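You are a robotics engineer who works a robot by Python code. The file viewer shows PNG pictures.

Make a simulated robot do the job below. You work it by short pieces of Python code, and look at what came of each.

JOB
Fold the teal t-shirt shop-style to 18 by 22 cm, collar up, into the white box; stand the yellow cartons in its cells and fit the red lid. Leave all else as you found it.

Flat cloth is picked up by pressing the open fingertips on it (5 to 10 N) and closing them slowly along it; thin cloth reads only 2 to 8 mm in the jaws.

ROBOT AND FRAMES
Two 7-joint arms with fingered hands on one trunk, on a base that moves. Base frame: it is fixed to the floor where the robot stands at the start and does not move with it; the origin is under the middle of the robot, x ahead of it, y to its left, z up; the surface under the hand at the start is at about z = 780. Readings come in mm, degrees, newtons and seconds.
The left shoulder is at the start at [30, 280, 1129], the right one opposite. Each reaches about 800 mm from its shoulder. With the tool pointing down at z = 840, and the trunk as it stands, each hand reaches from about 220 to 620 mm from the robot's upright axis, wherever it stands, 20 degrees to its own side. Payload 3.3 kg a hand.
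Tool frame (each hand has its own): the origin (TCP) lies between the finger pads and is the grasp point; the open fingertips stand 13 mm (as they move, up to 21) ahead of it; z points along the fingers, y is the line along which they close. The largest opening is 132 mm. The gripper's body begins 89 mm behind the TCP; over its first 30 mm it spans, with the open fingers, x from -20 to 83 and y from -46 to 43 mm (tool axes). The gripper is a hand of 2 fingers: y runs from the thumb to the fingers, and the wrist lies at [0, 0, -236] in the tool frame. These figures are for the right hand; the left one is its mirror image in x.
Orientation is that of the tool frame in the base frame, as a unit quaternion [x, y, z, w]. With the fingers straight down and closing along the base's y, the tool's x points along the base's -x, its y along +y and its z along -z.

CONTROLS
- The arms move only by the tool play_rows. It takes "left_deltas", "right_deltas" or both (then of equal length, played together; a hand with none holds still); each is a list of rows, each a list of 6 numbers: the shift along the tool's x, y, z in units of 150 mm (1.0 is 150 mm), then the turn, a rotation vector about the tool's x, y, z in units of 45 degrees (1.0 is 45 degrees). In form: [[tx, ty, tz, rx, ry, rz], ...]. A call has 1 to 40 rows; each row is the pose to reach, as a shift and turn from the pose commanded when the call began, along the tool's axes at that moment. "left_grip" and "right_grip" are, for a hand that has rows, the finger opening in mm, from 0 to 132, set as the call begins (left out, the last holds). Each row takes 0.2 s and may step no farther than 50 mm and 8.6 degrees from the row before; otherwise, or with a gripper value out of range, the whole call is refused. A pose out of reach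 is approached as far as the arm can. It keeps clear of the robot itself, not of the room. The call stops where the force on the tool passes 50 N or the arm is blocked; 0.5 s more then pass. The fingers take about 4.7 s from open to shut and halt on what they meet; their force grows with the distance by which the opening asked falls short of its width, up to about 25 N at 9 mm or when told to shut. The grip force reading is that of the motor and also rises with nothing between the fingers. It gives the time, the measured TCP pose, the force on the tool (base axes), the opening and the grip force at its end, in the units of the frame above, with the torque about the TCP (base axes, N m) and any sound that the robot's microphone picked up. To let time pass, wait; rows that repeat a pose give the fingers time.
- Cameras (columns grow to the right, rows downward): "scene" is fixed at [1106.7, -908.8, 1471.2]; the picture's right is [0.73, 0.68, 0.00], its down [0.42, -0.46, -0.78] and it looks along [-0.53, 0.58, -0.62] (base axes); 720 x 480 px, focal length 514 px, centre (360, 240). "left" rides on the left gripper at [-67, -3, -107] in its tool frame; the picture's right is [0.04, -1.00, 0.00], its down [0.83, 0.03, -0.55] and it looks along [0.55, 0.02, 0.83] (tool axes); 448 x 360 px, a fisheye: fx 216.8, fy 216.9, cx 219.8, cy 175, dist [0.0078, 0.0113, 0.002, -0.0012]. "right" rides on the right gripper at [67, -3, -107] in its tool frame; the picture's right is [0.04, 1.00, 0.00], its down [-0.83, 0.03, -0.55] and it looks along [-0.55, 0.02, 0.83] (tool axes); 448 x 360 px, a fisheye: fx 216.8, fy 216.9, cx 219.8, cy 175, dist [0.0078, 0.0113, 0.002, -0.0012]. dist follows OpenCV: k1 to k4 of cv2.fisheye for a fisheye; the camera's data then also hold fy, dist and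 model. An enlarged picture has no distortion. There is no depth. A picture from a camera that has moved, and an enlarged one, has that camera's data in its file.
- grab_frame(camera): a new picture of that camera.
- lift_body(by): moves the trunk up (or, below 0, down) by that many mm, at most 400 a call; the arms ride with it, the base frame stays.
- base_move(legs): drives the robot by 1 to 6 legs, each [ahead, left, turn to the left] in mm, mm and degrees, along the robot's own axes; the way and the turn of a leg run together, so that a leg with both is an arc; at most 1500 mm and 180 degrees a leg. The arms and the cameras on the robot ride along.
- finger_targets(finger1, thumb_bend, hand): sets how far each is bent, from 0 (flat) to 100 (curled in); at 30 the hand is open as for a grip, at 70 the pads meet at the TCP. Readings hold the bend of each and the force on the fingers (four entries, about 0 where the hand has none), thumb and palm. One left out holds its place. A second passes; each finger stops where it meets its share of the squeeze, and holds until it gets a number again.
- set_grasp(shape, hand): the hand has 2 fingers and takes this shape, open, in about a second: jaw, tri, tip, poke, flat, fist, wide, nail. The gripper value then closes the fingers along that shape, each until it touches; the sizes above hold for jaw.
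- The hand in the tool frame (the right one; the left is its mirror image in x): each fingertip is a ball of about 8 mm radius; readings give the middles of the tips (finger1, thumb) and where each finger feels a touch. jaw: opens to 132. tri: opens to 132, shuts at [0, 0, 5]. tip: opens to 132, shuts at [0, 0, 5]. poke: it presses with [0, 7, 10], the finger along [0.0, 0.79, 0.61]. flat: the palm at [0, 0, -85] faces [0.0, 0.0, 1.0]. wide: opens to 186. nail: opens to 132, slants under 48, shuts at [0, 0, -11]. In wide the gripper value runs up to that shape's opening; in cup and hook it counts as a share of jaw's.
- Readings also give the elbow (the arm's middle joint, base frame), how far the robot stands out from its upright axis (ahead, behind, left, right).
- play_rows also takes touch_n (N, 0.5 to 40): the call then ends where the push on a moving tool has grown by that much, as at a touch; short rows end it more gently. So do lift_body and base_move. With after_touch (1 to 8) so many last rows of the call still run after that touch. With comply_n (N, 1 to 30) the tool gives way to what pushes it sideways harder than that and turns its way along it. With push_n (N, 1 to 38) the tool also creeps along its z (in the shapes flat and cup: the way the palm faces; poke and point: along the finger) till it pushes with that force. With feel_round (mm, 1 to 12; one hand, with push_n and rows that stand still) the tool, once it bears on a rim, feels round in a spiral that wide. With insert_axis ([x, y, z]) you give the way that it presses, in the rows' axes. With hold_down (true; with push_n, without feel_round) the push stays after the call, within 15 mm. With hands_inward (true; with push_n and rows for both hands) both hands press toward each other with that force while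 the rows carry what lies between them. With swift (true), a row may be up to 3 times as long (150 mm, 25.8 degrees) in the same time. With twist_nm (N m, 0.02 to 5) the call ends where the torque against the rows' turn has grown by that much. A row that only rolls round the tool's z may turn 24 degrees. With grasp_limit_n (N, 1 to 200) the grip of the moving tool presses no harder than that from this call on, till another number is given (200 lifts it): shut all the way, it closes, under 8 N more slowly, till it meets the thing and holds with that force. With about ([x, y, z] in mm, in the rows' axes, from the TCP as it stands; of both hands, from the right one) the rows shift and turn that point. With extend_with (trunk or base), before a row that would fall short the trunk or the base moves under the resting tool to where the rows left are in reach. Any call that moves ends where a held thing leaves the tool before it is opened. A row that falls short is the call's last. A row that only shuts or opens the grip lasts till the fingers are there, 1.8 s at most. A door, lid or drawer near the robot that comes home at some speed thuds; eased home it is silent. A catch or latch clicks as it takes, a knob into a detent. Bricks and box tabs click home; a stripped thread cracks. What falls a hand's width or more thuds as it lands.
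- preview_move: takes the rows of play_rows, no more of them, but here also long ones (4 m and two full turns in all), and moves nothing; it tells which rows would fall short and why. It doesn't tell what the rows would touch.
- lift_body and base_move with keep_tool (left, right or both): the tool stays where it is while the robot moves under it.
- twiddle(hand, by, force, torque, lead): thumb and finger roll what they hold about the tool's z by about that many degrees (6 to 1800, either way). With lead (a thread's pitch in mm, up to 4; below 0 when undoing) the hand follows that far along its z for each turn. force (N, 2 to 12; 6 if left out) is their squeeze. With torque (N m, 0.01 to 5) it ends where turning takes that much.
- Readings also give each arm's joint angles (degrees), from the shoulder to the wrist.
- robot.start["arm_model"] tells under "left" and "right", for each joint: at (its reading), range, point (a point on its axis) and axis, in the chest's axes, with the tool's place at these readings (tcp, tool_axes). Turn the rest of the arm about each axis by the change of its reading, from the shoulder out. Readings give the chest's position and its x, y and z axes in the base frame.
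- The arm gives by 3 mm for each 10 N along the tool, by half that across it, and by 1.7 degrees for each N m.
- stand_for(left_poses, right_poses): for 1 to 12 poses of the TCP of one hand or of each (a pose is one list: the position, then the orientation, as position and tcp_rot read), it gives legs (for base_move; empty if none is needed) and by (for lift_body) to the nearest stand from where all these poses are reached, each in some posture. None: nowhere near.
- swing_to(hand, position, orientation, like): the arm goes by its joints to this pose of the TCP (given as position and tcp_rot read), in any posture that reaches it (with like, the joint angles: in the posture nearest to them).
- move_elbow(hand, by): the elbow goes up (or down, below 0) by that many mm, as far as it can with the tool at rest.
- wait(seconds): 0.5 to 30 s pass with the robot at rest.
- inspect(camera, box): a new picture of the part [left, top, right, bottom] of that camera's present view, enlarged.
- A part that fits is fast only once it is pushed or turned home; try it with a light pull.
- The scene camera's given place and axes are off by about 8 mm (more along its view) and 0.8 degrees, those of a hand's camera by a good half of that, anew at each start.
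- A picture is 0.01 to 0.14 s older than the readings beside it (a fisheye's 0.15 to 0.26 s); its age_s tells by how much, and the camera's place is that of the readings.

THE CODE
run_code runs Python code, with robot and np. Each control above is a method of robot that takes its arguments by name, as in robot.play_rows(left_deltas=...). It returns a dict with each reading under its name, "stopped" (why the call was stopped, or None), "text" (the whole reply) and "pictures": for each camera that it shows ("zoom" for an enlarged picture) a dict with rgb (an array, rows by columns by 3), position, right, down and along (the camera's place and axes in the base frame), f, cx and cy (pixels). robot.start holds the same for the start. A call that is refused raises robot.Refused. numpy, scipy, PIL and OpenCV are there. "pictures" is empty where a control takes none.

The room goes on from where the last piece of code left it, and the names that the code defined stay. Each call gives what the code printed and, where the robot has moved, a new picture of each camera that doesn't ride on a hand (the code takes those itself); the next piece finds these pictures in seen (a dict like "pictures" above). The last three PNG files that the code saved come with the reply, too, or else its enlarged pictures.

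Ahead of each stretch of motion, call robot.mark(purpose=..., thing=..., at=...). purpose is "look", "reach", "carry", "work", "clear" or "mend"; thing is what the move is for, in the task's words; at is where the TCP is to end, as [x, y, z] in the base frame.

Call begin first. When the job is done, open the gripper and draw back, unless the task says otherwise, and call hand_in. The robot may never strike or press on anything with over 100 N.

Request:
begin()

```text
The code runs in /workdir/runs/start0.
time_s: 0.0
left_position: [356.6, 201.6, 965.0]
left_tcp_rot: [0.0, 1.0, 0.0, -0.001]
left_contact_force: [0.0, 0.0, 0.0]
left_ft_torque: [0.0, 0.0, 0.0]
left_gripper_width: 131.8
left_finger_force: 0.0
left_shape: jaw
left_bend: [30.0, 30.0]
left_finger forces: [0.0, 0.0, 0.0, 0.0, 0.0, 0.0]
left_fingertips: [[0.1, 73.5, 4.6], [0.3, -75.4, 4.5]]
left_joint angles: [134.4, 25.2, -113.5, 113.4, -71.1, 32.3, -94.2]
left_elbow: [243.0, 381.0, 1303.0]
right_position: [392.0, -116.5, 964.7]
right_tcp_rot: [0.0, 1.0, -0.001, -0.001]
right_contact_force: [0.0, 0.0, 0.0]
right_ft_torque: [0.0, 0.0, 0.0]
right_gripper_width: 131.8
right_finger_force: 0.0
right_shape: jaw
right_bend: [30.0, 30.0]
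right_finger forces: [0.1, 0.0, 0.1, 0.0, 0.0, 0.0]
right_fingertips: [[-0.2, 74.4, 6.2], [0.1, -73.3, 4.4]]
right_joint angles: [130.0, 7.8, -112.3, 93.8, -71.0, 35.6, 84.6]
right_elbow: [269.0, -294.0, 1297.0]
trunk travel left (down, up): [-411.0, 350.0]
robot x, y, heading: [2.6, -4.0, -0.0]
stands out: [450.0, 280.0, 450.0, 350.0]
chest position: [14.5, 0.6, 1128.7]
chest axes: [[0.9987, 0.0, -0.0515], [0.0, 1.0, -0.0005], [0.0515, 0.0005, 0.9987]]
at 0 s; pictures: scene
```

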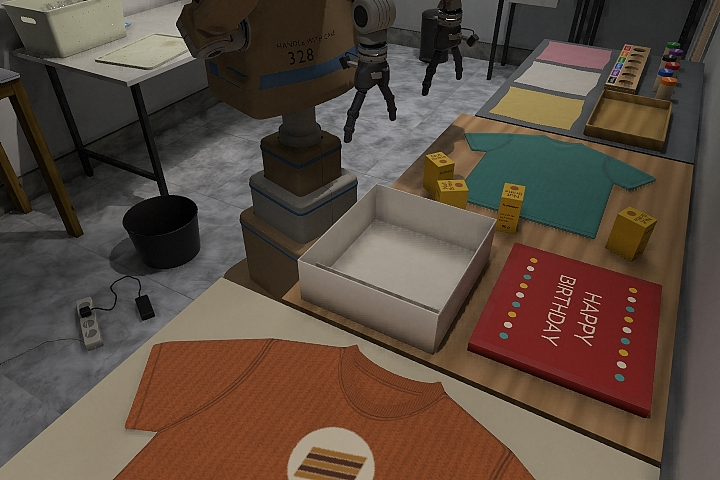

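```python
import numpy as np, cv2
from PIL import Image
print(robot.start.keys())
print(robot.start['text'] if 'text' in robot.start else '')
print(robot.start['arm_model'])
for k,v in robot.start['pictures'].items():
    print(k,{a:b for a,b in v.items() if a!='rgb'})
L=robot.grab_frame(camera='left'); R=robot.grab_frame(camera='right')
print(L['text'])
for n,r in (('left',L),('right',R)):
    for k,v in r['pictures'].items():
        print(k,{a:b for a,b in v.items() if a!='rgb'})
        Image.fromarray(v['rgb']).resize((896,720),Image.LANCZOS).save(f'{n}0.png')
z=robot.inspect(camera='scene',box=[400,90,700,290])
for k,v in z['pictures'].items():
    print(k,{a:b for a,b in v.items() if a!='rgb'}, v['rgb'].shape)
    Image.fromarray(v['rgb']).save('z0.png')
```

```text
dict_keys(['stopped', 'text', 'time_s', 'left_position', 'left_tcp_rot', 'left_contact_force', 'left_ft_torque', 'left_gripper_width', 'left_finger_force', 'left_shape', 'left_bend', 'left_finger forces', 'left_fingertips', 'left_joint angles', 'left_elbow', 'right_position', 'right_tcp_rot', 'right_contact_force', 'right_ft_torque', 'right_gripper_width', 'right_finger_force', 'right_shape', 'right_bend', 'right_finger forces', 'right_fingertips', 'right_joint angles', 'right_elbow', 'trunk travel left (down, up)', 'robot x, y, heading', 'stands out', 'chest position', 'chest axes', 'pictures', 'arm_model'])
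time_s: 0.0
left_position: [356.6, 201.6, 965.0]
left_tcp_rot: [0.0, 1.0, 0.0, -0.001]
left_contact_force: [0.0, 0.0, 0.0]
left_ft_torque: [0.0, 0.0, 0.0]
left_gripper_width: 131.8
left_finger_force: 0.0
left_shape: jaw
left_bend: [30.0, 30.0]
left_finger forces: [0.0, 0.0, 0.0, 0.0, 0.0, 0.0]
left_fingertips: [[0.1, 73.5, 4.6], [0.3, -75.4, 4.5]]
left_joint angles: [134.4, 25.2, -113.5, 113.4, -71.1, 32.3, -94.2]
left_elbow: [243.0, 381.0, 1303.0]
right_position: [392.0, -116.5, 964.7]
right_tcp_rot: [0.0, 1.0, -0.001, -0.001]
right_contact_force: [0.0, 0.0, 0.0]
right_ft_torque: [0.0, 0.0, 0.0]
right_gripper_width: 131.8
right_finger_force: 0.0
right_shape: jaw
right_bend: [30.0, 30.0]
right_finger forces: [0.1, 0.0, 0.1, 0.0, 0.0, 0.0]
right_fingertips: [[-0.2, 74.4, 6.2], [0.1, -73.3, 4.4]]
right_joint angles: [130.0, 7.8, -112.3, 93.8, -71.0, 35.6, 84.6]
right_elbow: [269.0, -294.0, 1297.0]
trunk travel left (down, up): [-411.0, 350.0]
robot x, y, heading: [2.6, -4.0, -0.0]
stands out: [450.0, 280.0, 450.0, 350.0]
chest position: [14.5, 0.6, 1128.7]
chest axes: [[0.9987, 0.0, -0.0515], [0.0, 1.0, -0.0005], [0.0515, 0.0005, 0.9987]]
{'left': {'at': [134.35, 25.22, -113.48, 113.43, -71.07, 32.29, -94.19], 'range': [[-66.0, 170.0], [-23.0, 147.0], [-147.0, 147.0], [2.0, 144.0], [-84.0, 84.0], [-115.0, 115.0], [-172.0, 172.0]], 'point': [[15.5, 213.6, 0.9], [15.5, 279.6, 0.9], [71.8, 316.8, 56.4], [218.9, 380.1, 185.6], [292.6, 197.6, 150.2], [333.5, 200.4, 92.5], [336.5, 200.4, 37.6]], 'axis': [[0.0, -1.0, -0.0005], [-0.7019, -0.0004, 0.7123], [-0.6444, -0.4258, -0.6352], [0.5228, 0.3609, -0.7723], [-0.8132, -0.0607, -0.5789], [-0.0723, 0.9974, -0.003], [-0.0538, -0.0009, 0.9986]], 'slides': [False, False, False, False, False, False, False], 'tcp': [346.2, 200.6, -143.5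], 'tool_axes': [[-0.9986, 0.0006, -0.0538], [0.0006, 1.0, 0.0009], [0.0538, 0.0009, -0.9986]]}, 'right': {'at': [129.95, 7.79, -112.27, 93.76, -71.03, 35.58, 84.64], 'range': [[-66.0, 170.0], [-23.0, 147.0], [-147.0, 147.0], [2.0, 144.0], [-84.0, 84.0], [-115.0, 115.0], [-172.0, 172.0]], 'point': [[15.5, -214.7, 0.7], [15.5, -280.8, 0.7], [81.7, -292.7, 56.5], [245.6, -294.4, 180.9], [325.0, -113.6, 149.1], [369.0, -117.4, 93.8], [371.9, -117.4, 38.9]], 'axis': [[0.0, -1.0, -0.0005], [0.6452, 0.0004, -0.764], [0.757, -0.1358, 0.6391], [-0.5578, 0.375, 0.7404], [0.7777, -0.0753, 0.6241], [0.0927, 0.9957, 0.0046], [0.0532, -0.0003, -0.9986]], 'slides': [False, False, False, False, False, False, False], 'tcp': [381.6, -117.5, -142.2], 'tool_axes': [[-0.9986, -0.0005, -0.0532], [-0.0005, 1.0, -0.0003], [0.0532, -0.0003, -0.9986]]}}
scene {'position': array([1106.7, -908.8, 1471.2]), 'right': array([0.7338, 0.6793, 0.    ]), 'down': array([ 0.4218, -0.4557, -0.7839]), 'along': array([-0.5325,  0.5752, -0.6209]), 'f': 514.2, 'cx': 360.0, 'cy': 240.0, 'age_s': 0.053}
right {'position': array([ 325.6, -119.2, 1071.7]), 'right': array([-0.0425,  0.9991, -0.0014]), 'down': array([0.8341, 0.0363, 0.5505]), 'along': array([ 0.55  ,  0.0223, -0.8348]), 'f': 216.8, 'cx': 219.8, 'cy': 175.0, 'fy': 216.9, 'dist': array([ 0.0078,  0.0113,  0.002 , -0.0012]), 'model': 'fisheye', 'age_s': 0.22}
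left {'position': array([ 423.4,  199.2, 1072. ]), 'right': array([-4.030e-02, -9.991e-01,  4.000e-04]), 'down': array([-0.8313,  0.0338,  0.5547]), 'along': array([-0.5543,  0.022 , -0.8321]), 'f': 216.8, 'cx': 219.8, 'cy': 175.0, 'fy': 216.9, 'dist': array([ 0.0078,  0.0113,  0.002 , -0.0012]), 'model': 'fisheye', 'age_s': 0.169}
taken
left {'position': array([ 423.4,  199.2, 1072. ]), 'right': array([-4.030e-02, -9.991e-01,  4.000e-04]), 'down': array([-0.8313,  0.0338,  0.5547]), 'along': array([-0.5543,  0.022 , -0.8321]), 'f': 216.8, 'cx': 219.8, 'cy': 175.0, 'fy': 216.9, 'dist': array([ 0.0078,  0.0113,  0.002 , -0.0012]), 'model': 'fisheye', 'age_s': 0.169}
right {'position': array([ 325.6, -119.2, 1071.7]), 'right': array([-0.0425,  0.9991, -0.0014]), 'down': array([0.8341, 0.0363, 0.5505]), 'along': array([ 0.55  ,  0.0223, -0.8348]), 'f': 216.8, 'cx': 219.8, 'cy': 175.0, 'fy': 216.9, 'dist': array([ 0.0078,  0.0113,  0.002 , -0.0012]), 'model': 'fisheye', 'age_s': 0.22}
zoom {'position': array([1106.7, -908.8, 1471.2]), 'right': array([0.7338, 0.6793, 0.    ]), 'down': array([ 0.4218, -0.4557, -0.7839]), 'along': array([-0.5325,  0.5752, -0.6209]), 'f': 1234.0, 'cx': -96.0, 'cy': 360.0, 'age_s': 0.053} (480, 720, 3)
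at 0 s; pictures: left0.png, right0.png, z0.png
```

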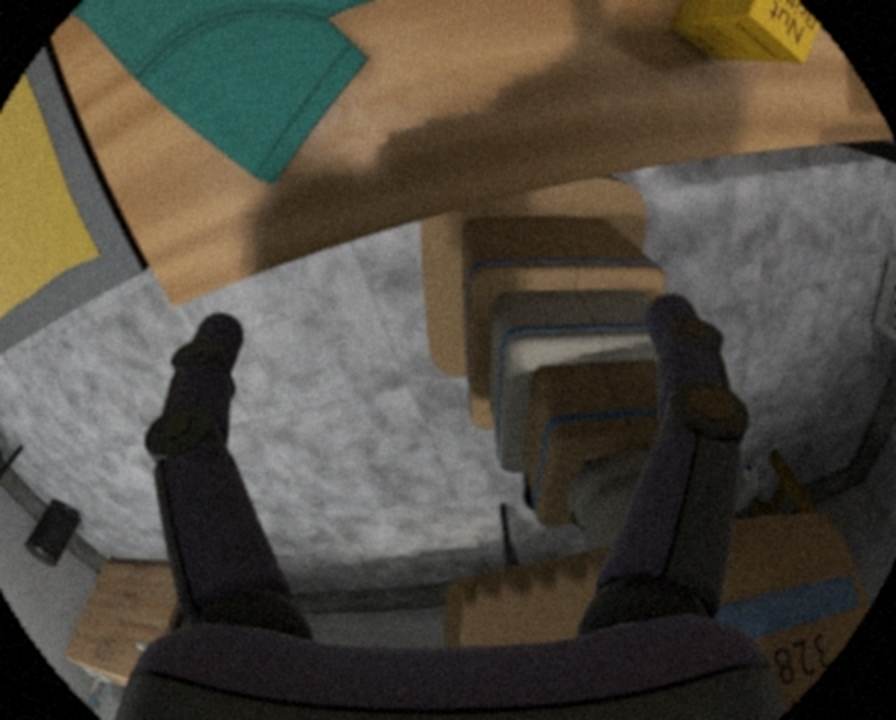

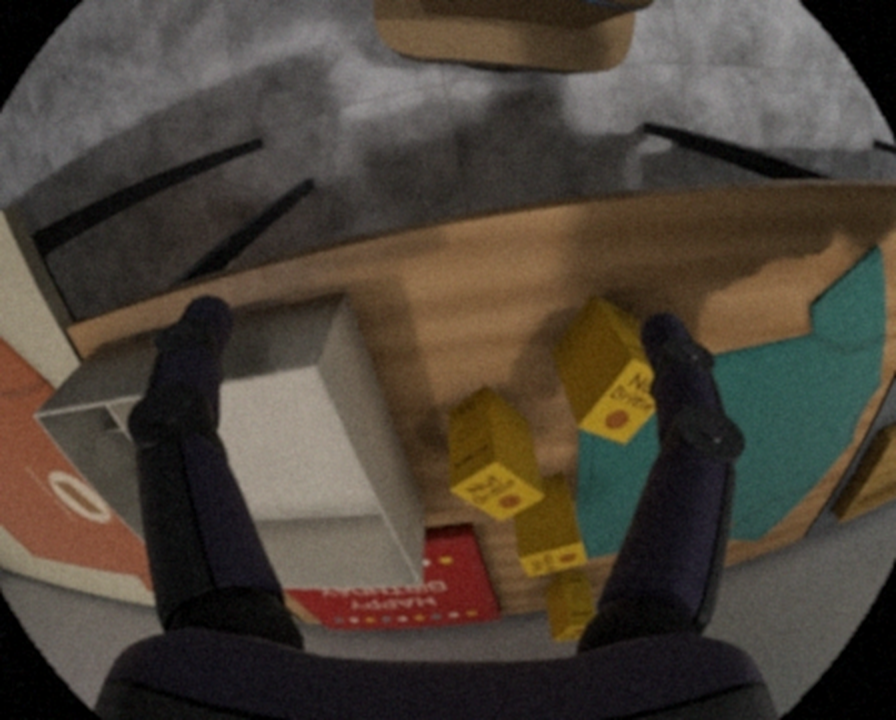

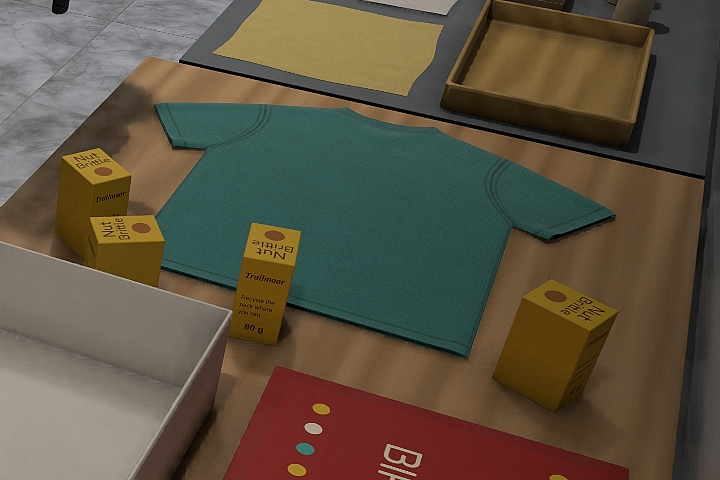

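```python
def zoom(cam,box,name):
    z=robot.inspect(camera=cam,box=box)['pictures']['zoom']
    Image.fromarray(z['rgb']).save(name)
    return z
zb=zoom('scene',[275,175,545,355],'zb.png')
zl=zoom('scene',[440,235,710,415],'zl.png')
zr=zoom('right',[10,130,230,310],'zr.png')
print({a:b for a,b in zr.items() if a!='rgb'}, zr['rgb'].shape)
```

```text
{'position': array([ 325.6, -119.2, 1071.7]), 'right': array([-0.0425,  0.9991, -0.0014]), 'down': array([0.8341, 0.0363, 0.5505]), 'along': array([ 0.55  ,  0.0223, -0.8348]), 'f': 250.9, 'cx': 434.2, 'cy': 122.6, 'age_s': 0.22} (448, 448, 3)
at 0 s; pictures: zb.png, zl.png, zr.png
```

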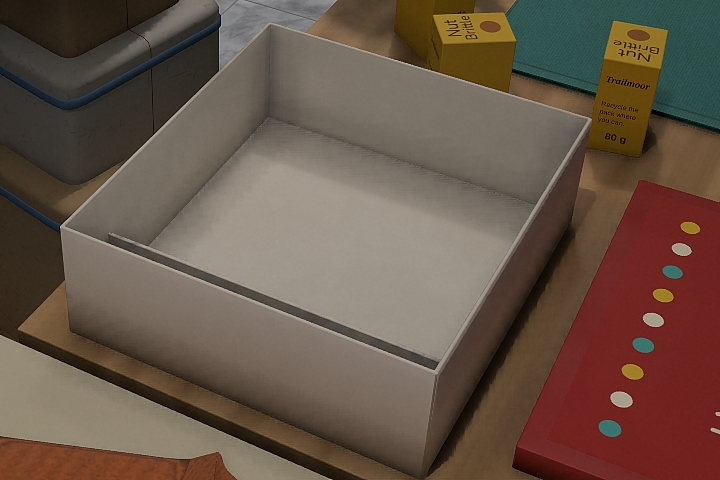

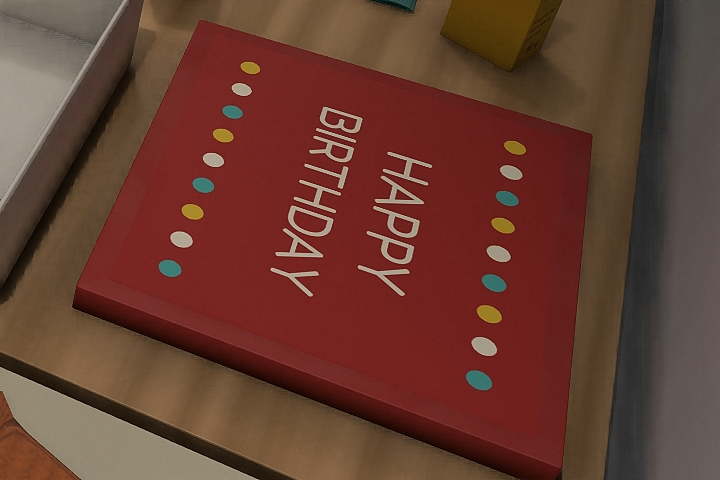

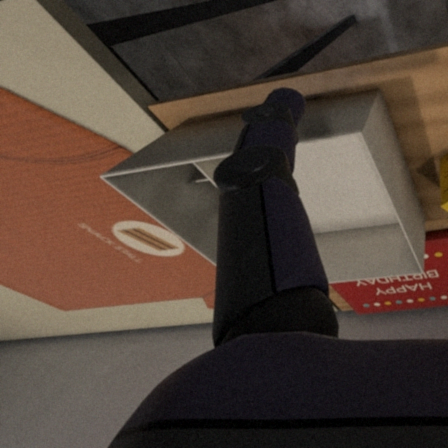

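```python
from scipy.spatial.transform import Rotation as Rot
def ray(p,u,v):
    x=(u-p['cx'])/p['f']; y=(v-p['cy'])/p.get('fy',p['f'])
    if p.get('model')=='fisheye':
        td=np.hypot(x,y); k=p['dist']; t=td
        for _ in range(20):
            t=td/(1+k[0]*t**2+k[1]*t**4+k[2]*t**6+k[3]*t**8)
        if td<1e-9: d=np.array([0,0,1.])
        else: d=np.array([np.sin(t)*x/td,np.sin(t)*y/td,np.cos(t)])
    else: d=np.array([x,y,1.])
    w=d[0]*np.array(p['right'])+d[1]*np.array(p['down'])+d[2]*np.array(p['along'])
    return w/np.linalg.norm(w)
def hit(p,u,v,z=780):
    d=ray(p,u,v); o=np.array(p['position'])
    return o+d*(z-o[2])/d[2]
def proj(p,P):
    P=np.asarray(P,float); d=P-np.array(p['position'])
    x=d@np.array(p['right']); y=d@np.array(p['down']); z=d@np.array(p['along'])
    if p.get('model')=='fisheye':
        r=np.hypot(x,y)+1e-9; t=np.arctan2(r,z); k=p['dist']
        td=t*(1+k[0]*t**2+k[1]*t**4+k[2]*t**6+k[3]*t**8)
        return np.stack([p['cx']+p['f']*td*x/r,p['cy']+p['fy']*td*y/r],-1)
    return np.stack([p['cx']+p['f']*x/z,p['cy']+p['f']*y/z],-1)
def topdown(p,x0,x1,y0,y1,z=780,s=1.0,grid=50,name=None,gain=1.0):
    # picture up = +x, picture left = +y
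    xs=np.arange(x1,x0,-1/s); ys=np.arange(y1,y0,-1/s)
    X,Y=np.meshgrid(xs,ys,indexing='ij')
    uv=proj(p,np.stack([X,Y,np.full_like(X,z)],-1)).astype(np.float32)
    im=cv2.remap(p['rgb'],uv[...,0],uv[...,1],cv2.INTER_CUBIC)
    im=np.clip(im.astype(float)*gain,0,255).astype(np.uint8)
    if grid:
        ov=im.copy()
        for gx in np.arange(np.ceil(x0/grid)*grid,x1,grid):
            r=int(round((x1-gx)*s)); cv2.line(ov,(0,r),(im.shape[1],r),(255,255,255),1)
        for gy in np.arange(np.ceil(y0/grid)*grid,y1,grid):
            c=int(round((y1-gy)*s)); cv2.line(ov,(c,0),(c,im.shape[0]),(255,255,255),1)
        im=cv2.addWeighted(ov,0.3,im,0.7,0)
        for gx in np.arange(np.ceil(x0/grid)*grid,x1,grid):
            r=int(round((x1-gx)*s)); cv2.putText(im,str(int(gx)),(2,r-2),0,0.4,(255,255,0),1)
        for gy in np.arange(np.ceil(y0/grid)*grid,y1,grid):
            c=int(round((y1-gy)*s)); cv2.putText(im,str(int(gy)),(c+2,12),0,0.4,(255,255,0),1)
    if name: Image.fromarray(im).save(name)
    return im
S0=robot.grab_frame(camera='scene')['pictures']['scene']
L0=L['pictures']['left']; R0=R['pictures']['right']
topdown(S0,250,1100,-550,550,s=1.0,name='t0.png',gain=1.4)
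topdown(R0,250,1100,-550,550,s=1.0,name='t1.png',gain=1.4)
topdown(L0,250,700,-150,550,s=1.0,name='t2.png',gain=1.4)
```

```text
at 0 s; pictures: t0.png, t1.png, t2.png
```

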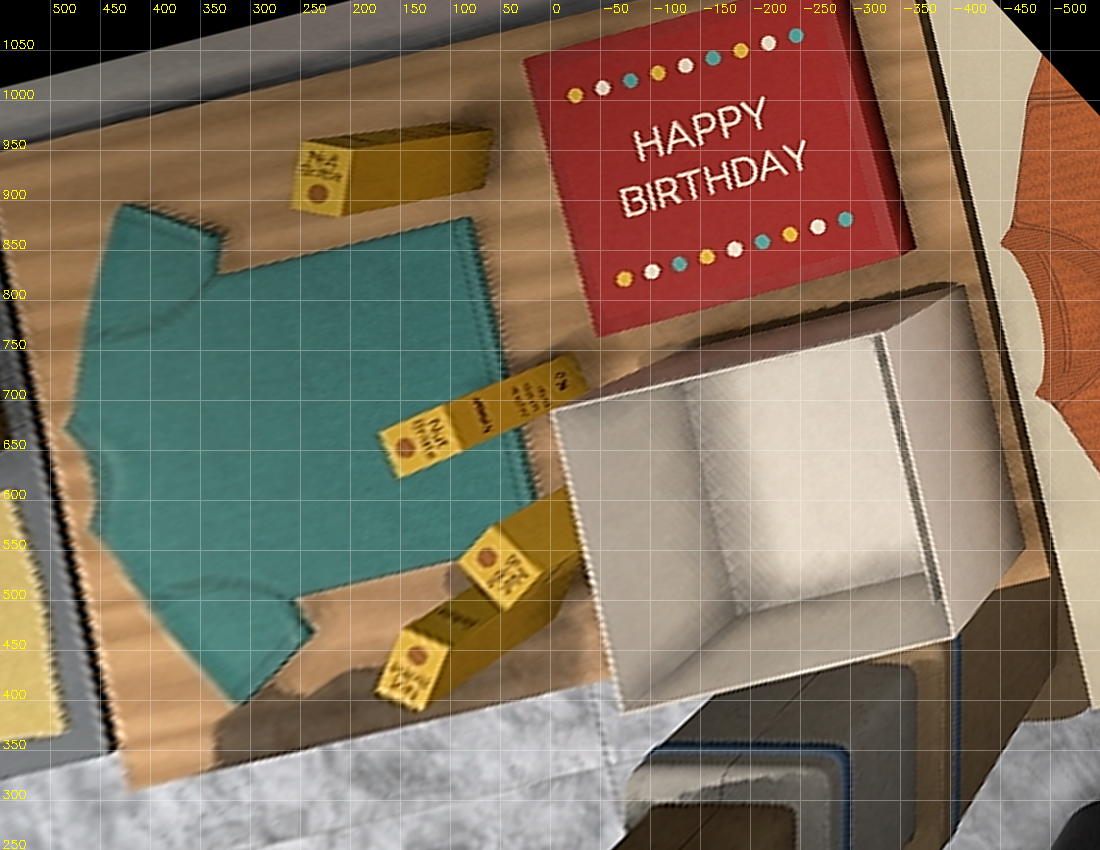

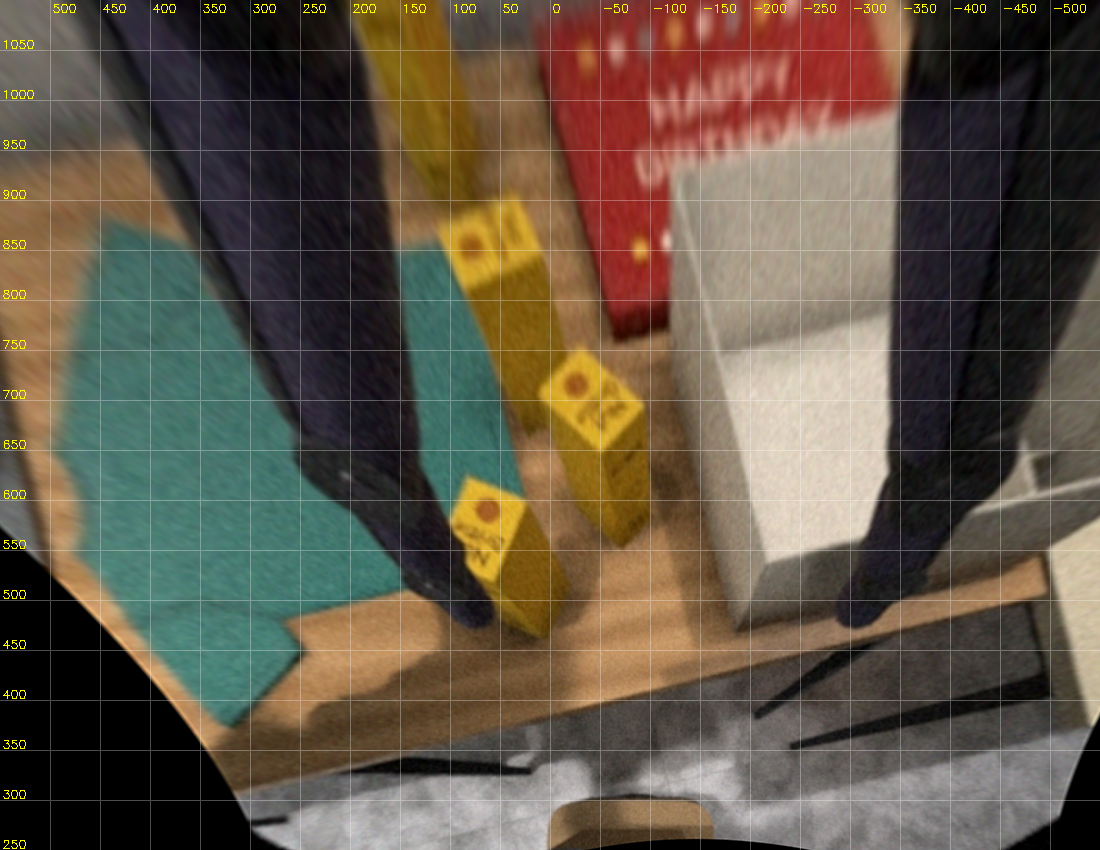

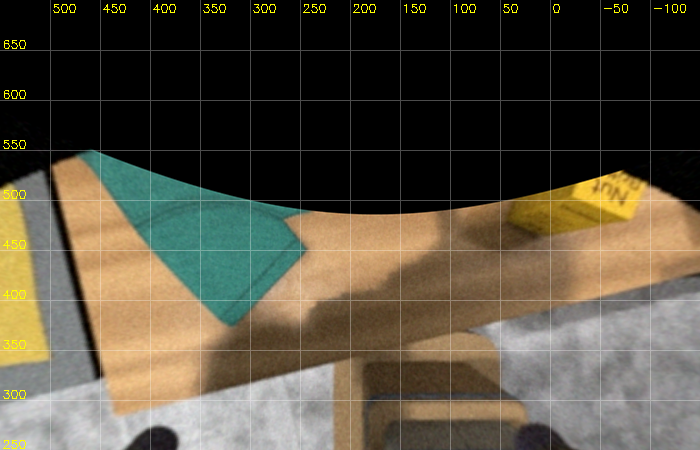

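```python
st=robot.start
def tips_world(r,h):
    Rm=Rot.from_quat(r[h+'_tcp_rot']).as_matrix()
    return np.array(r[h+'_position'])+np.array(r[h+'_fingertips'])@Rm.T
zf=zoom('scene',[330,50,480,150],'zf.png')
for h in ('left','right'):
    T=tips_world(st,h); print(h,T,proj(zf,T))
zs1=zoom('scene',[450,110,570,190],'zs1.png')
zs2=zoom('scene',[540,130,675,220],'zs2.png')
print(zf['f'],zf['cx'],zf['cy'])
```

```text
left [[356.49080021 275.1        960.4002092 ]
 [356.29100061 126.2        960.500609  ]] [[592.01478598 107.63944676]
 [430.71144253 182.48456629]]
right [[ 392.18745083  -42.11254917  958.3508251 ]
 [ 391.89134682 -189.80865318  960.44681731]] [[276.7936979  305.42845698]
 [ 63.79842383 403.97223047]]
2467.9 144.0 912.0
at 0 s; pictures: zf.png, zs1.png, zs2.png
```

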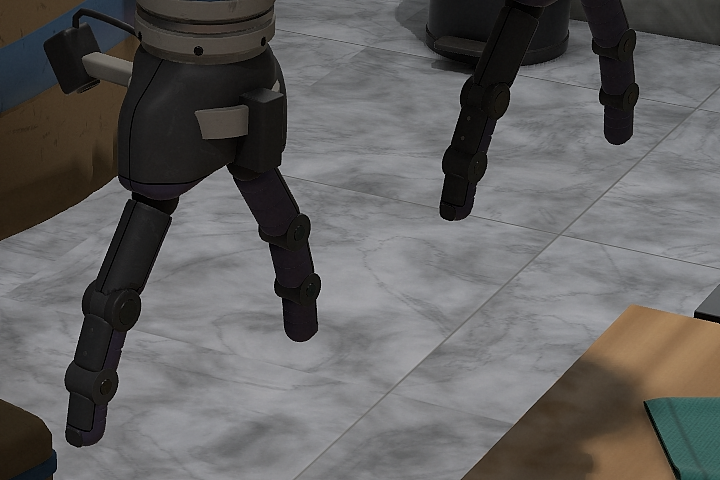

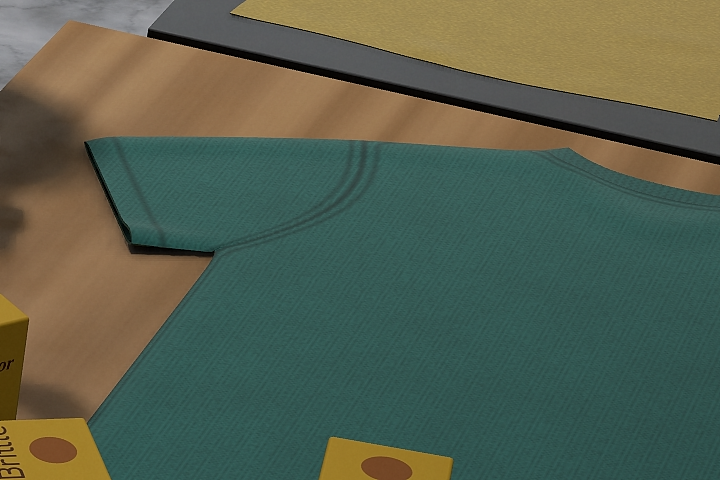

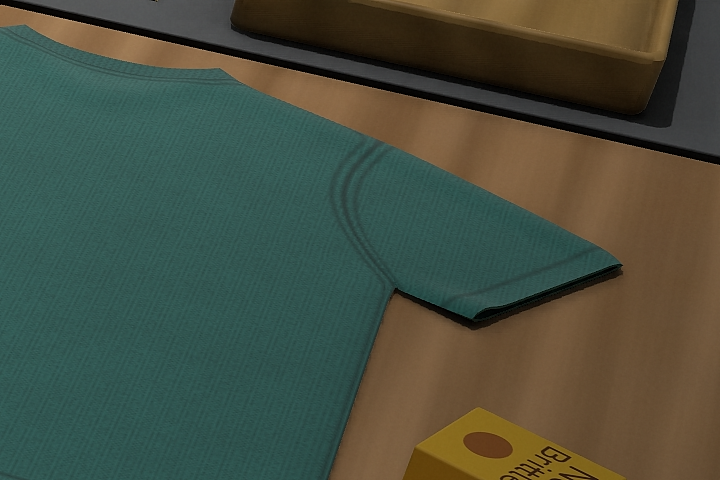

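```python
def zoom(cam,box,name,gain=1.0,up=1):
    z=robot.inspect(camera=cam,box=box)['pictures']['zoom']
    im=np.clip(z['rgb'].astype(float)*gain,0,255).astype(np.uint8)
    if up!=1: im=cv2.resize(im,None,fx=up,fy=up,interpolation=cv2.INTER_CUBIC)
    if name: Image.fromarray(im).save(name)
    return z
za=zoom('right',[200,130,360,330],'za.png',1.5,2)
zb2=zoom('right',[330,100,448,290],'zb2.png',1.5,2)
zc=zoom('left',[30,0,200,170],'zc.png',1.5,2)
for z in (za,zb2,zc): print(z['rgb'].shape,z['f'],z['cx'],z['cy'],z['along'])
```

```text
(448, 448, 3) 350.9 79.3 85.6 [ 0.55    0.0223 -0.8348]
(448, 448, 3) 164.2 95.7 95.7 [ 0.55    0.0223 -0.8348]
(448, 448, 3) 211.1 452.7 452.7 [-0.5543  0.022  -0.8321]
at 0 s; pictures: za.png, zb2.png, zc.png
```

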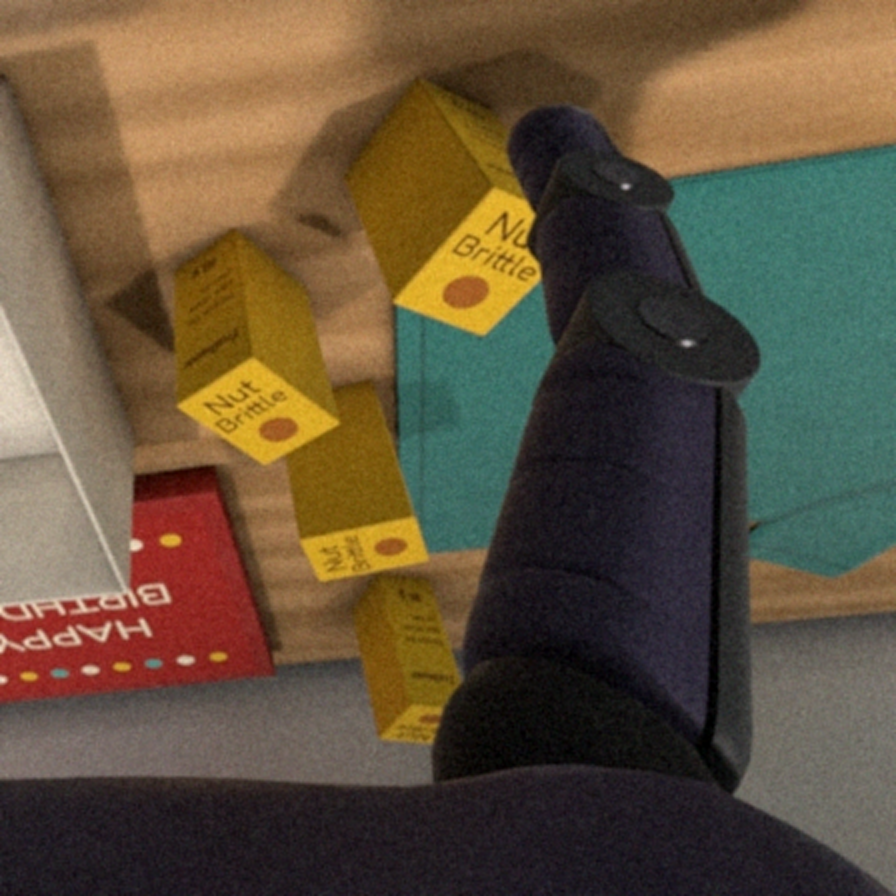

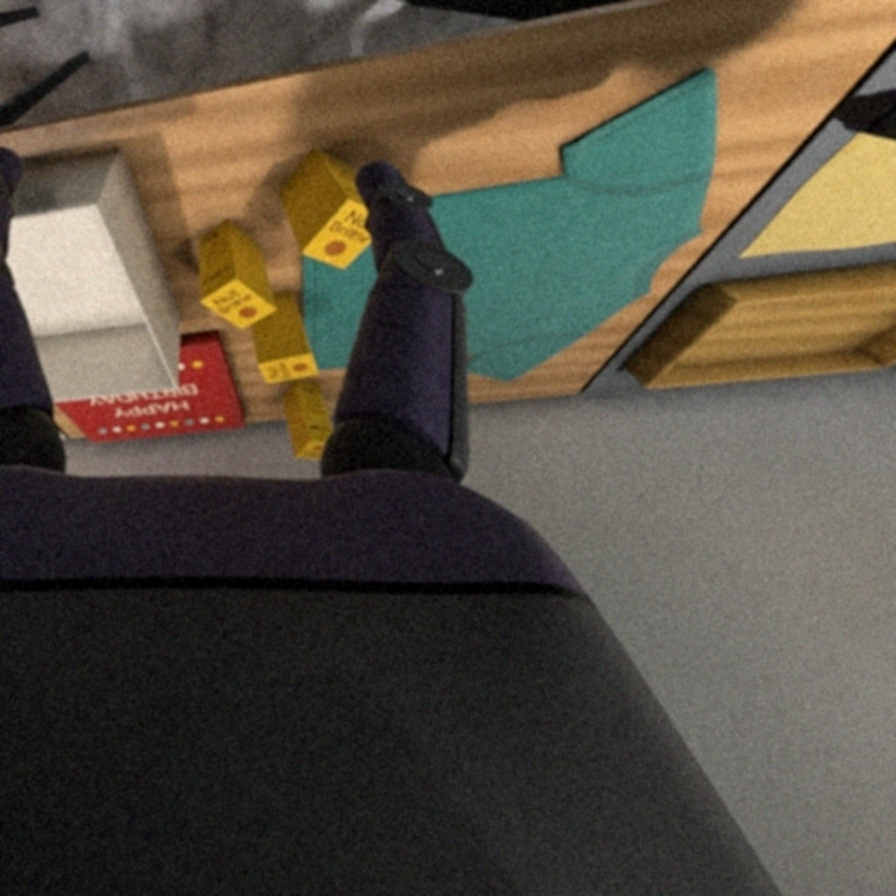

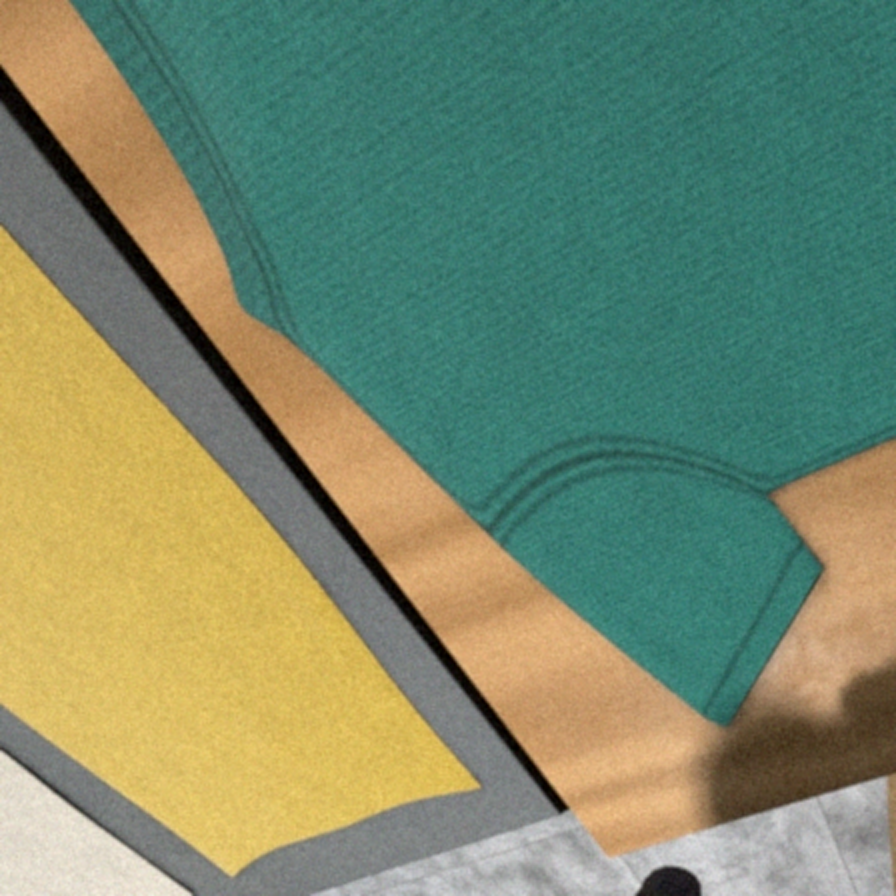

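```python
zk1=zoom('scene',[412,140,552,240],'zk1.png',1.5,1.5)
zk2=zoom('scene',[560,185,680,265],'zk2.png',1.5,1.5)
zr2=zoom('right',[100,120,260,320],'zr2.png',1.5,2)
for z in (zk1,zk2,zr2): print(z['rgb'].shape,z['f'],z['cx'],z['cy'],z['along'])
```

```text
(480, 720, 3) 2467.9 -225.6 480.0 [-0.5325  0.5752 -0.6209]
(480, 720, 3) 3084.9 -1200.0 330.0 [-0.5325  0.5752 -0.6209]
(448, 448, 3) 380.2 321.7 109.6 [ 0.55    0.0223 -0.8348]
at 0 s; pictures: zk1.png, zk2.png, zr2.png
```

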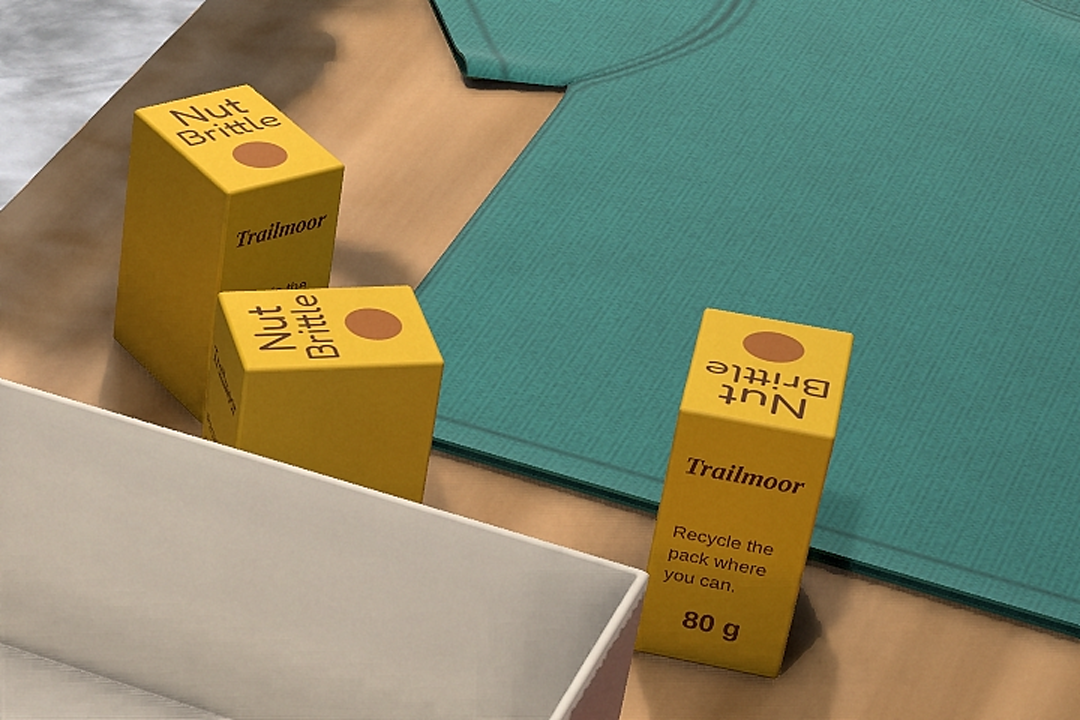

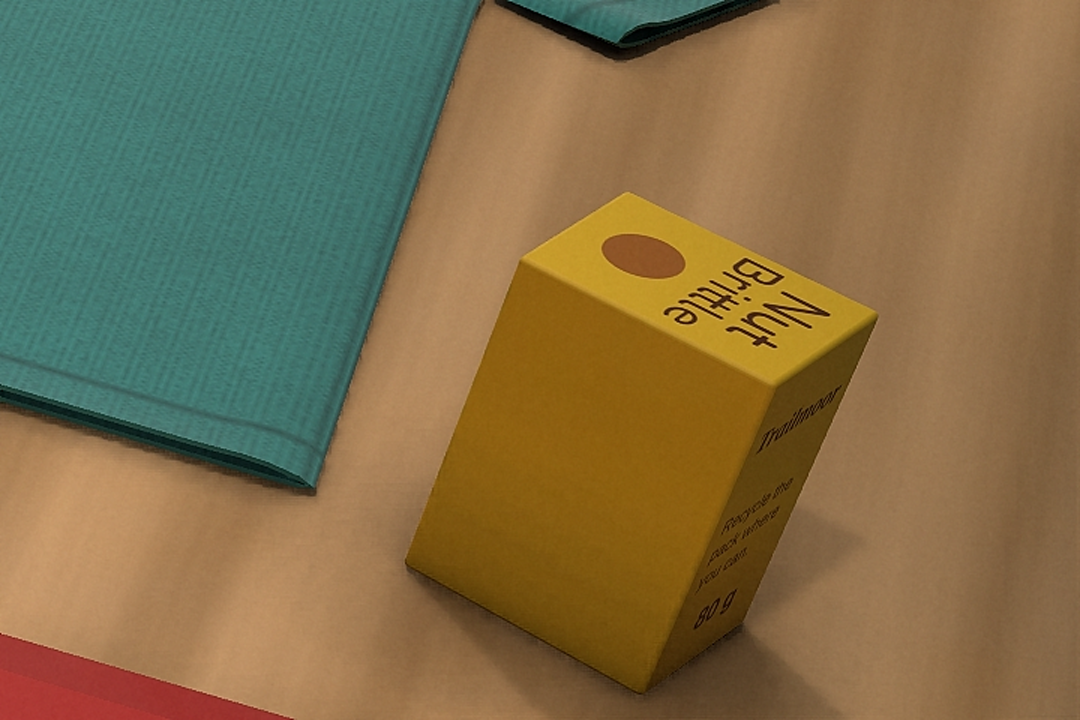

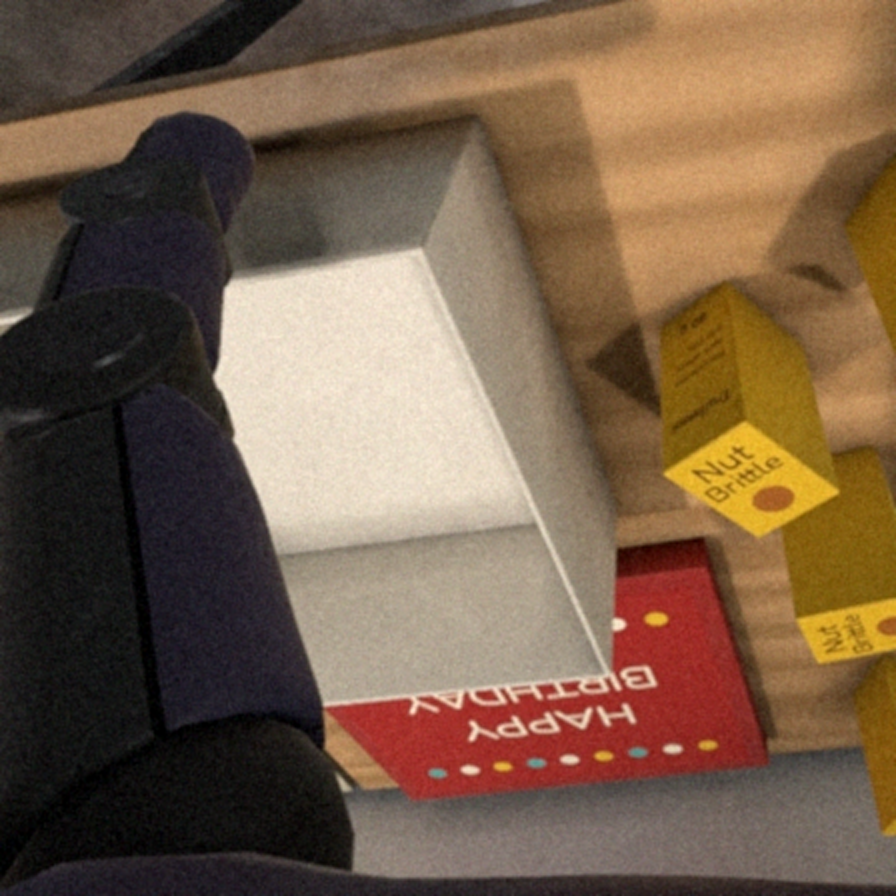

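```python
from scipy.optimize import least_squares
def camR(p): 
    M=np.stack([p['right'],p['down'],p['along']],1).astype(float)
    U,_,Vt=np.linalg.svd(M); return U@Vt
def corr(p,c):
    q=dict(p); M=camR(p)
    q['position']=np.array(p['position'])+M@c[:3]
    M2=M@Rot.from_rotvec(np.radians(c[3:6])).as_matrix()
    q['right'],q['down'],q['along']=M2[:,0],M2[:,1],M2[:,2]
    return q
OBS=[]; KNOWN={}; ZP={}
def ob(name,cam,p,u,v,s=1.0,sig=1.0):
    OBS.append((name,cam,{k:w for k,w in p.items() if k!='rgb'},(u+0.5)/s-0.5,(v+0.5)/s-0.5,sig))
TL=tips_world(st,'left'); TR=tips_world(st,'right')
for n,P,uv in (('f1',TL[0],(619,131)),('f2',TL[1],(457,206)),('f3',TR[0],(301,326)),('f4',TR[1],(85.5,429))):
    KNOWN[n]=P; ob(n,'scene',zf,*uv,sig=2.5)
for n,a,b in (('Ad',(260,155),(465,293)),('Bd',(373,324),(278,430)),('Cd',(773,347),(391,546)),
   ('A1',(135,110),(495,187)),('A3',(344,166),(485,335)),('A4',(229,193),(395,302)),
   ('B1',(219,292),(252,358)),('B2',(412,286),(339,424)),('B3',(443,362),(266,463)),('B4',(244,367),(179,405)),
   ('C1',(706,309),(416,516)),('C2',(853,333),(428,561)),('C3',(835,437),(320,581)),('C4',(680,410),(303,538))):
    ob(n,'scene',zk1,*a,s=1.5,sig=1.5); ob(n,'right',za,*b,s=2,sig=0.8); ZP[n]='cart'
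for n,a in (('bNL',(270,23)),('bFL',(590,119)),('bFR',(436,374)),('bNR',(61,226))): ob(n,'scene',zb,*a); ZP[n]='box'
ob('bNL','right',zr2,422,250,2);ob('bFL','right',zr2,611,674,2);ob('bNR','right',zr,102,177)
ob('bNRb','scene',zb,71,332,sig=2);ob('bFRb','scene',zb,423,478,sig=2);ob('bNLb','right',zr2,474,118,2,sig=2)
for n in ('bNRb','bFRb','bNLb'): ZP[n]='tab'
for n,a,b in (('lNL',(200,20),None),('lFL',(592,133),(767,764)),('lFR',(562,470),(413,799)),('lNR',(76,287),None),('ld1',(250,68),(657,619)),('ld2',(515,148),(708,745)),('ld3',(479,380),(437,773))):
    ob(n,'scene',zl,*a); ZP[n]='lid'
    if b: ob(n,'right',zr2,*b,s=2,sig=0.8)
ob('lNRb','scene',zl,73,307,sig=2); ZP['lNRb']='tab'
for n,a,b,c in (('nS1',(85,142),(727,726),(712,69)),('nS2',(130,243),(824,569),None),('nP',(214,251),(768,494),(565,176)),('nC',(568,148),(240,308),(700,234))):
    ob(n,'scene',zs1,*a,sig=2.5); ob(n,'left',zc,*b,s=2,sig=1.5); ZP[n]='shirt'
    if c: ob(n,'right',zb2,*c,s=2,sig=1.5)
ob('fC','scene',zs2,220,68,sig=2); ob('fC','right',zb2,648,294,2,1.5)
ob('fS1','scene',zs2,622,265,sig=2); ob('fS1','right',za,833,577,2,1.5)
ob('fS2','scene',zs2,474,317,sig=2); ob('fP','scene',zs2,394,288,sig=2); ob('fH','scene',zk2,315,487,1.5,2)
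for n in ('fC','fS1','fS2','fP','fH'): ZP[n]='shirt'
ob('tNL','scene',zs1,72,20,sig=2); ob('tNL','left',zc,610,856,2); ZP['tNL']='tab'
ob('tNR','scene',zb,18,331,sig=1.5); ob('tNR','right',zr,149,106,1,1.5); ZP['tNR']='tab'
ob('yc','scene',zs1,230,13,sig=2); ob('yc','left',zc,482,788,2); ob('yc','right',zb2,858,135,2,2)
for n,a in (('D1',(521,260)),('D2',(628,192)),('D3',(878,314)),('D4',(773,386))): ob(n,'scene',zk2,*a,s=1.5,sig=1.5); ZP[n]='cart'
for n,a in (('D1b',(406,564)),('D4b',(643,693))): ob(n,'scene',zk2,*a,s=1.5,sig=1.5); ZP[n]='tab'
ob('A2','scene',zk1,247,85,1.5,1.5); ZP['A2']='cart'
ob('C3b','scene',zk1,777,677,1.5,1.5); ZP['C3b']='tab'
VERT=[('bNR','bNRb'),('bFR','bFRb'),('bNL','bNLb'),('lNR','lNRb'),('D1','D1b'),('D4','D4b'),('C3','C3b')]
ZT=[780,3]
def bundle():
    global CAL,PT,ZS
    names=sorted({o[0] for o in OBS}-set(KNOWN))
    zn=['tab','cart','box','lid','shirt']; z0=[780,880,885,805,784]
    x0=np.zeros(18).tolist()+z0
    for n in names:
        o=[o for o in OBS if o[0]==n][0]
        x0+=list(hit(o[2],o[3],o[4],z0[zn.index(ZP[n])] if n in ZP else 780))
    def un(x):
        C={'scene':x[:6],'left':x[6:12],'right':x[12:18]}; Z=dict(zip(zn,x[18:23]))
        P={n:x[23+3*i:26+3*i] for i,n in enumerate(names)}; P.update(KNOWN); return C,Z,P
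    def f(x):
        C,Z,P=un(x); r=[]
        for n,cam,p,u,v,s in OBS: r+=list((proj(corr(p,C[cam]),P[n])-[u,v])/s)
        r+=list(C['scene']/[6,6,9,.6,.6,.6])+list(C['left']/[3,3,4,.35,.35,.35])+list(C['right']/[3,3,4,.35,.35,.35])
        r+=[(Z['tab']-ZT[0])/ZT[1],(Z['shirt']-Z['tab']-4)/1]
        for n,k in ZP.items(): r.append((P[n][2]-Z[k])/(1.5 if k=='shirt' else 0.3))
        for a,b in VERT: r+=list((P[a]-P[b])[:2]/0.7)
        return np.array(r)
    s=least_squares(f,np.array(x0,float),loss='soft_l1',f_scale=1.5)
    CAL,ZS,PT=un(s.x); return s
s=bundle(); np.set_printoptions(precision=1,suppress=True,linewidth=160)
print(s.cost,{k:np.round(v,2).tolist() for k,v in CAL.items()},ZS)
for n in sorted(PT): print(n,PT[n])
r=s.fun[:2*len(OBS)].reshape(-1,2)
print([(o[0],o[1],np.round(e,1).tolist()) for o,e in zip(OBS,r) if np.abs(e).max()>1.5])
```

```text
82.84969295984669 {'scene': [-0.42, -6.24, 3.9, 0.24, -0.41, -0.5], 'left': [-0.43, 0.88, 1.02, 0.09, -0.13, 0.28], 'right': [-0.2, 0.58, -0.77, -0.01, 0.14, -0.2]} {'tab': np.float64(780.8848423722359), 'cart': np.float64(869.4821407812913), 'box': np.float64(877.5989510078703), 'lid': np.float64(801.8825532584603), 'shirt': np.float64(784.3372506813766)}
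A1 [460.8   5.2 869.4]
A2 [478.1  45.1 869.5]
A3 [533.2  23.5 869.4]
A4 [516.8 -17.4 869.5]
Ad [510.3   8.7 869.6]
B1 [551.5 -69.7 869.5]
B2 [592.8 -25.1 869.5]
B3 [624.1 -54.5 869.4]
B4 [582.8 -98.7 869.5]
Bd [597.4 -52.4 869.6]
C1 [665.2  27.9 869.4]
C2 [706.   45.1 869.6]
C3 [730.7  -9.8 869.5]
C3b [730.5  -9.8 780.9]
C4 [689.1 -26.7 869.3]
Cd [692.3  21.5 869.5]
D1 [895.3  81.  869.5]
D1b [895.4  81.  780.9]
D2 [902.3 125.2 869.5]
D3 [961.4 115.1 869.5]
D4 [954.4  71.7 869.4]
D4b [954.6  71.9 780.9]
bFL [ 731.1 -117.8  877.5]
bFR [ 803.5 -405.9  877.6]
bFRb [ 803.6 -405.6  780.9]
bNL [ 469.4 -183.1  877.6]
bNLb [ 469.4 -183.3  780.9]
bNR [ 540.8 -470.5  877.7]
bNRb [ 540.9 -470.7  780.9]
f1 [356.5 275.1 960.4]
f2 [356.3 126.2 960.5]
f3 [392.2 -42.1 958.4]
f4 [ 391.9 -189.8  960.4]
fC [648.7 499.1 784.4]
fH [868.2  90.1 784.3]
fP [806.5 343.2 784.3]
fS1 [876.9 441.7 783.6]
fS2 [843.9 343.7 784.3]
lFL [1027.4   14.   801.9]
lFR [1111.6 -282.6  801.8]
lNL [757.  -62.9 801.9]
lNR [ 840.2 -358.8  801.9]
lNRb [ 840.2 -358.5  780.9]
ld1 [814.6 -88.5 801.9]
ld2 [993.3 -38.5 801.9]
ld3 [1053.9 -254.6  802. ]
nC [546.5 475.2 783.4]
nP [479.1 265.3 784.1]
nS1 [372.  317.  784.2]
nS2 [448.6 241.8 785. ]
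tNL [284.5 433.4 780.9]
tNR [ 513.1 -496.4  780.8]
yc [347.9 486.1 788.7]
[('nS1', 'right', [-1.8, 0.3]), ('yc', 'left', [1.3, -3.4]), ('yc', 'right', [21.2, -21.1])]
at 0 s; pictures: none, as the robot has not moved
```

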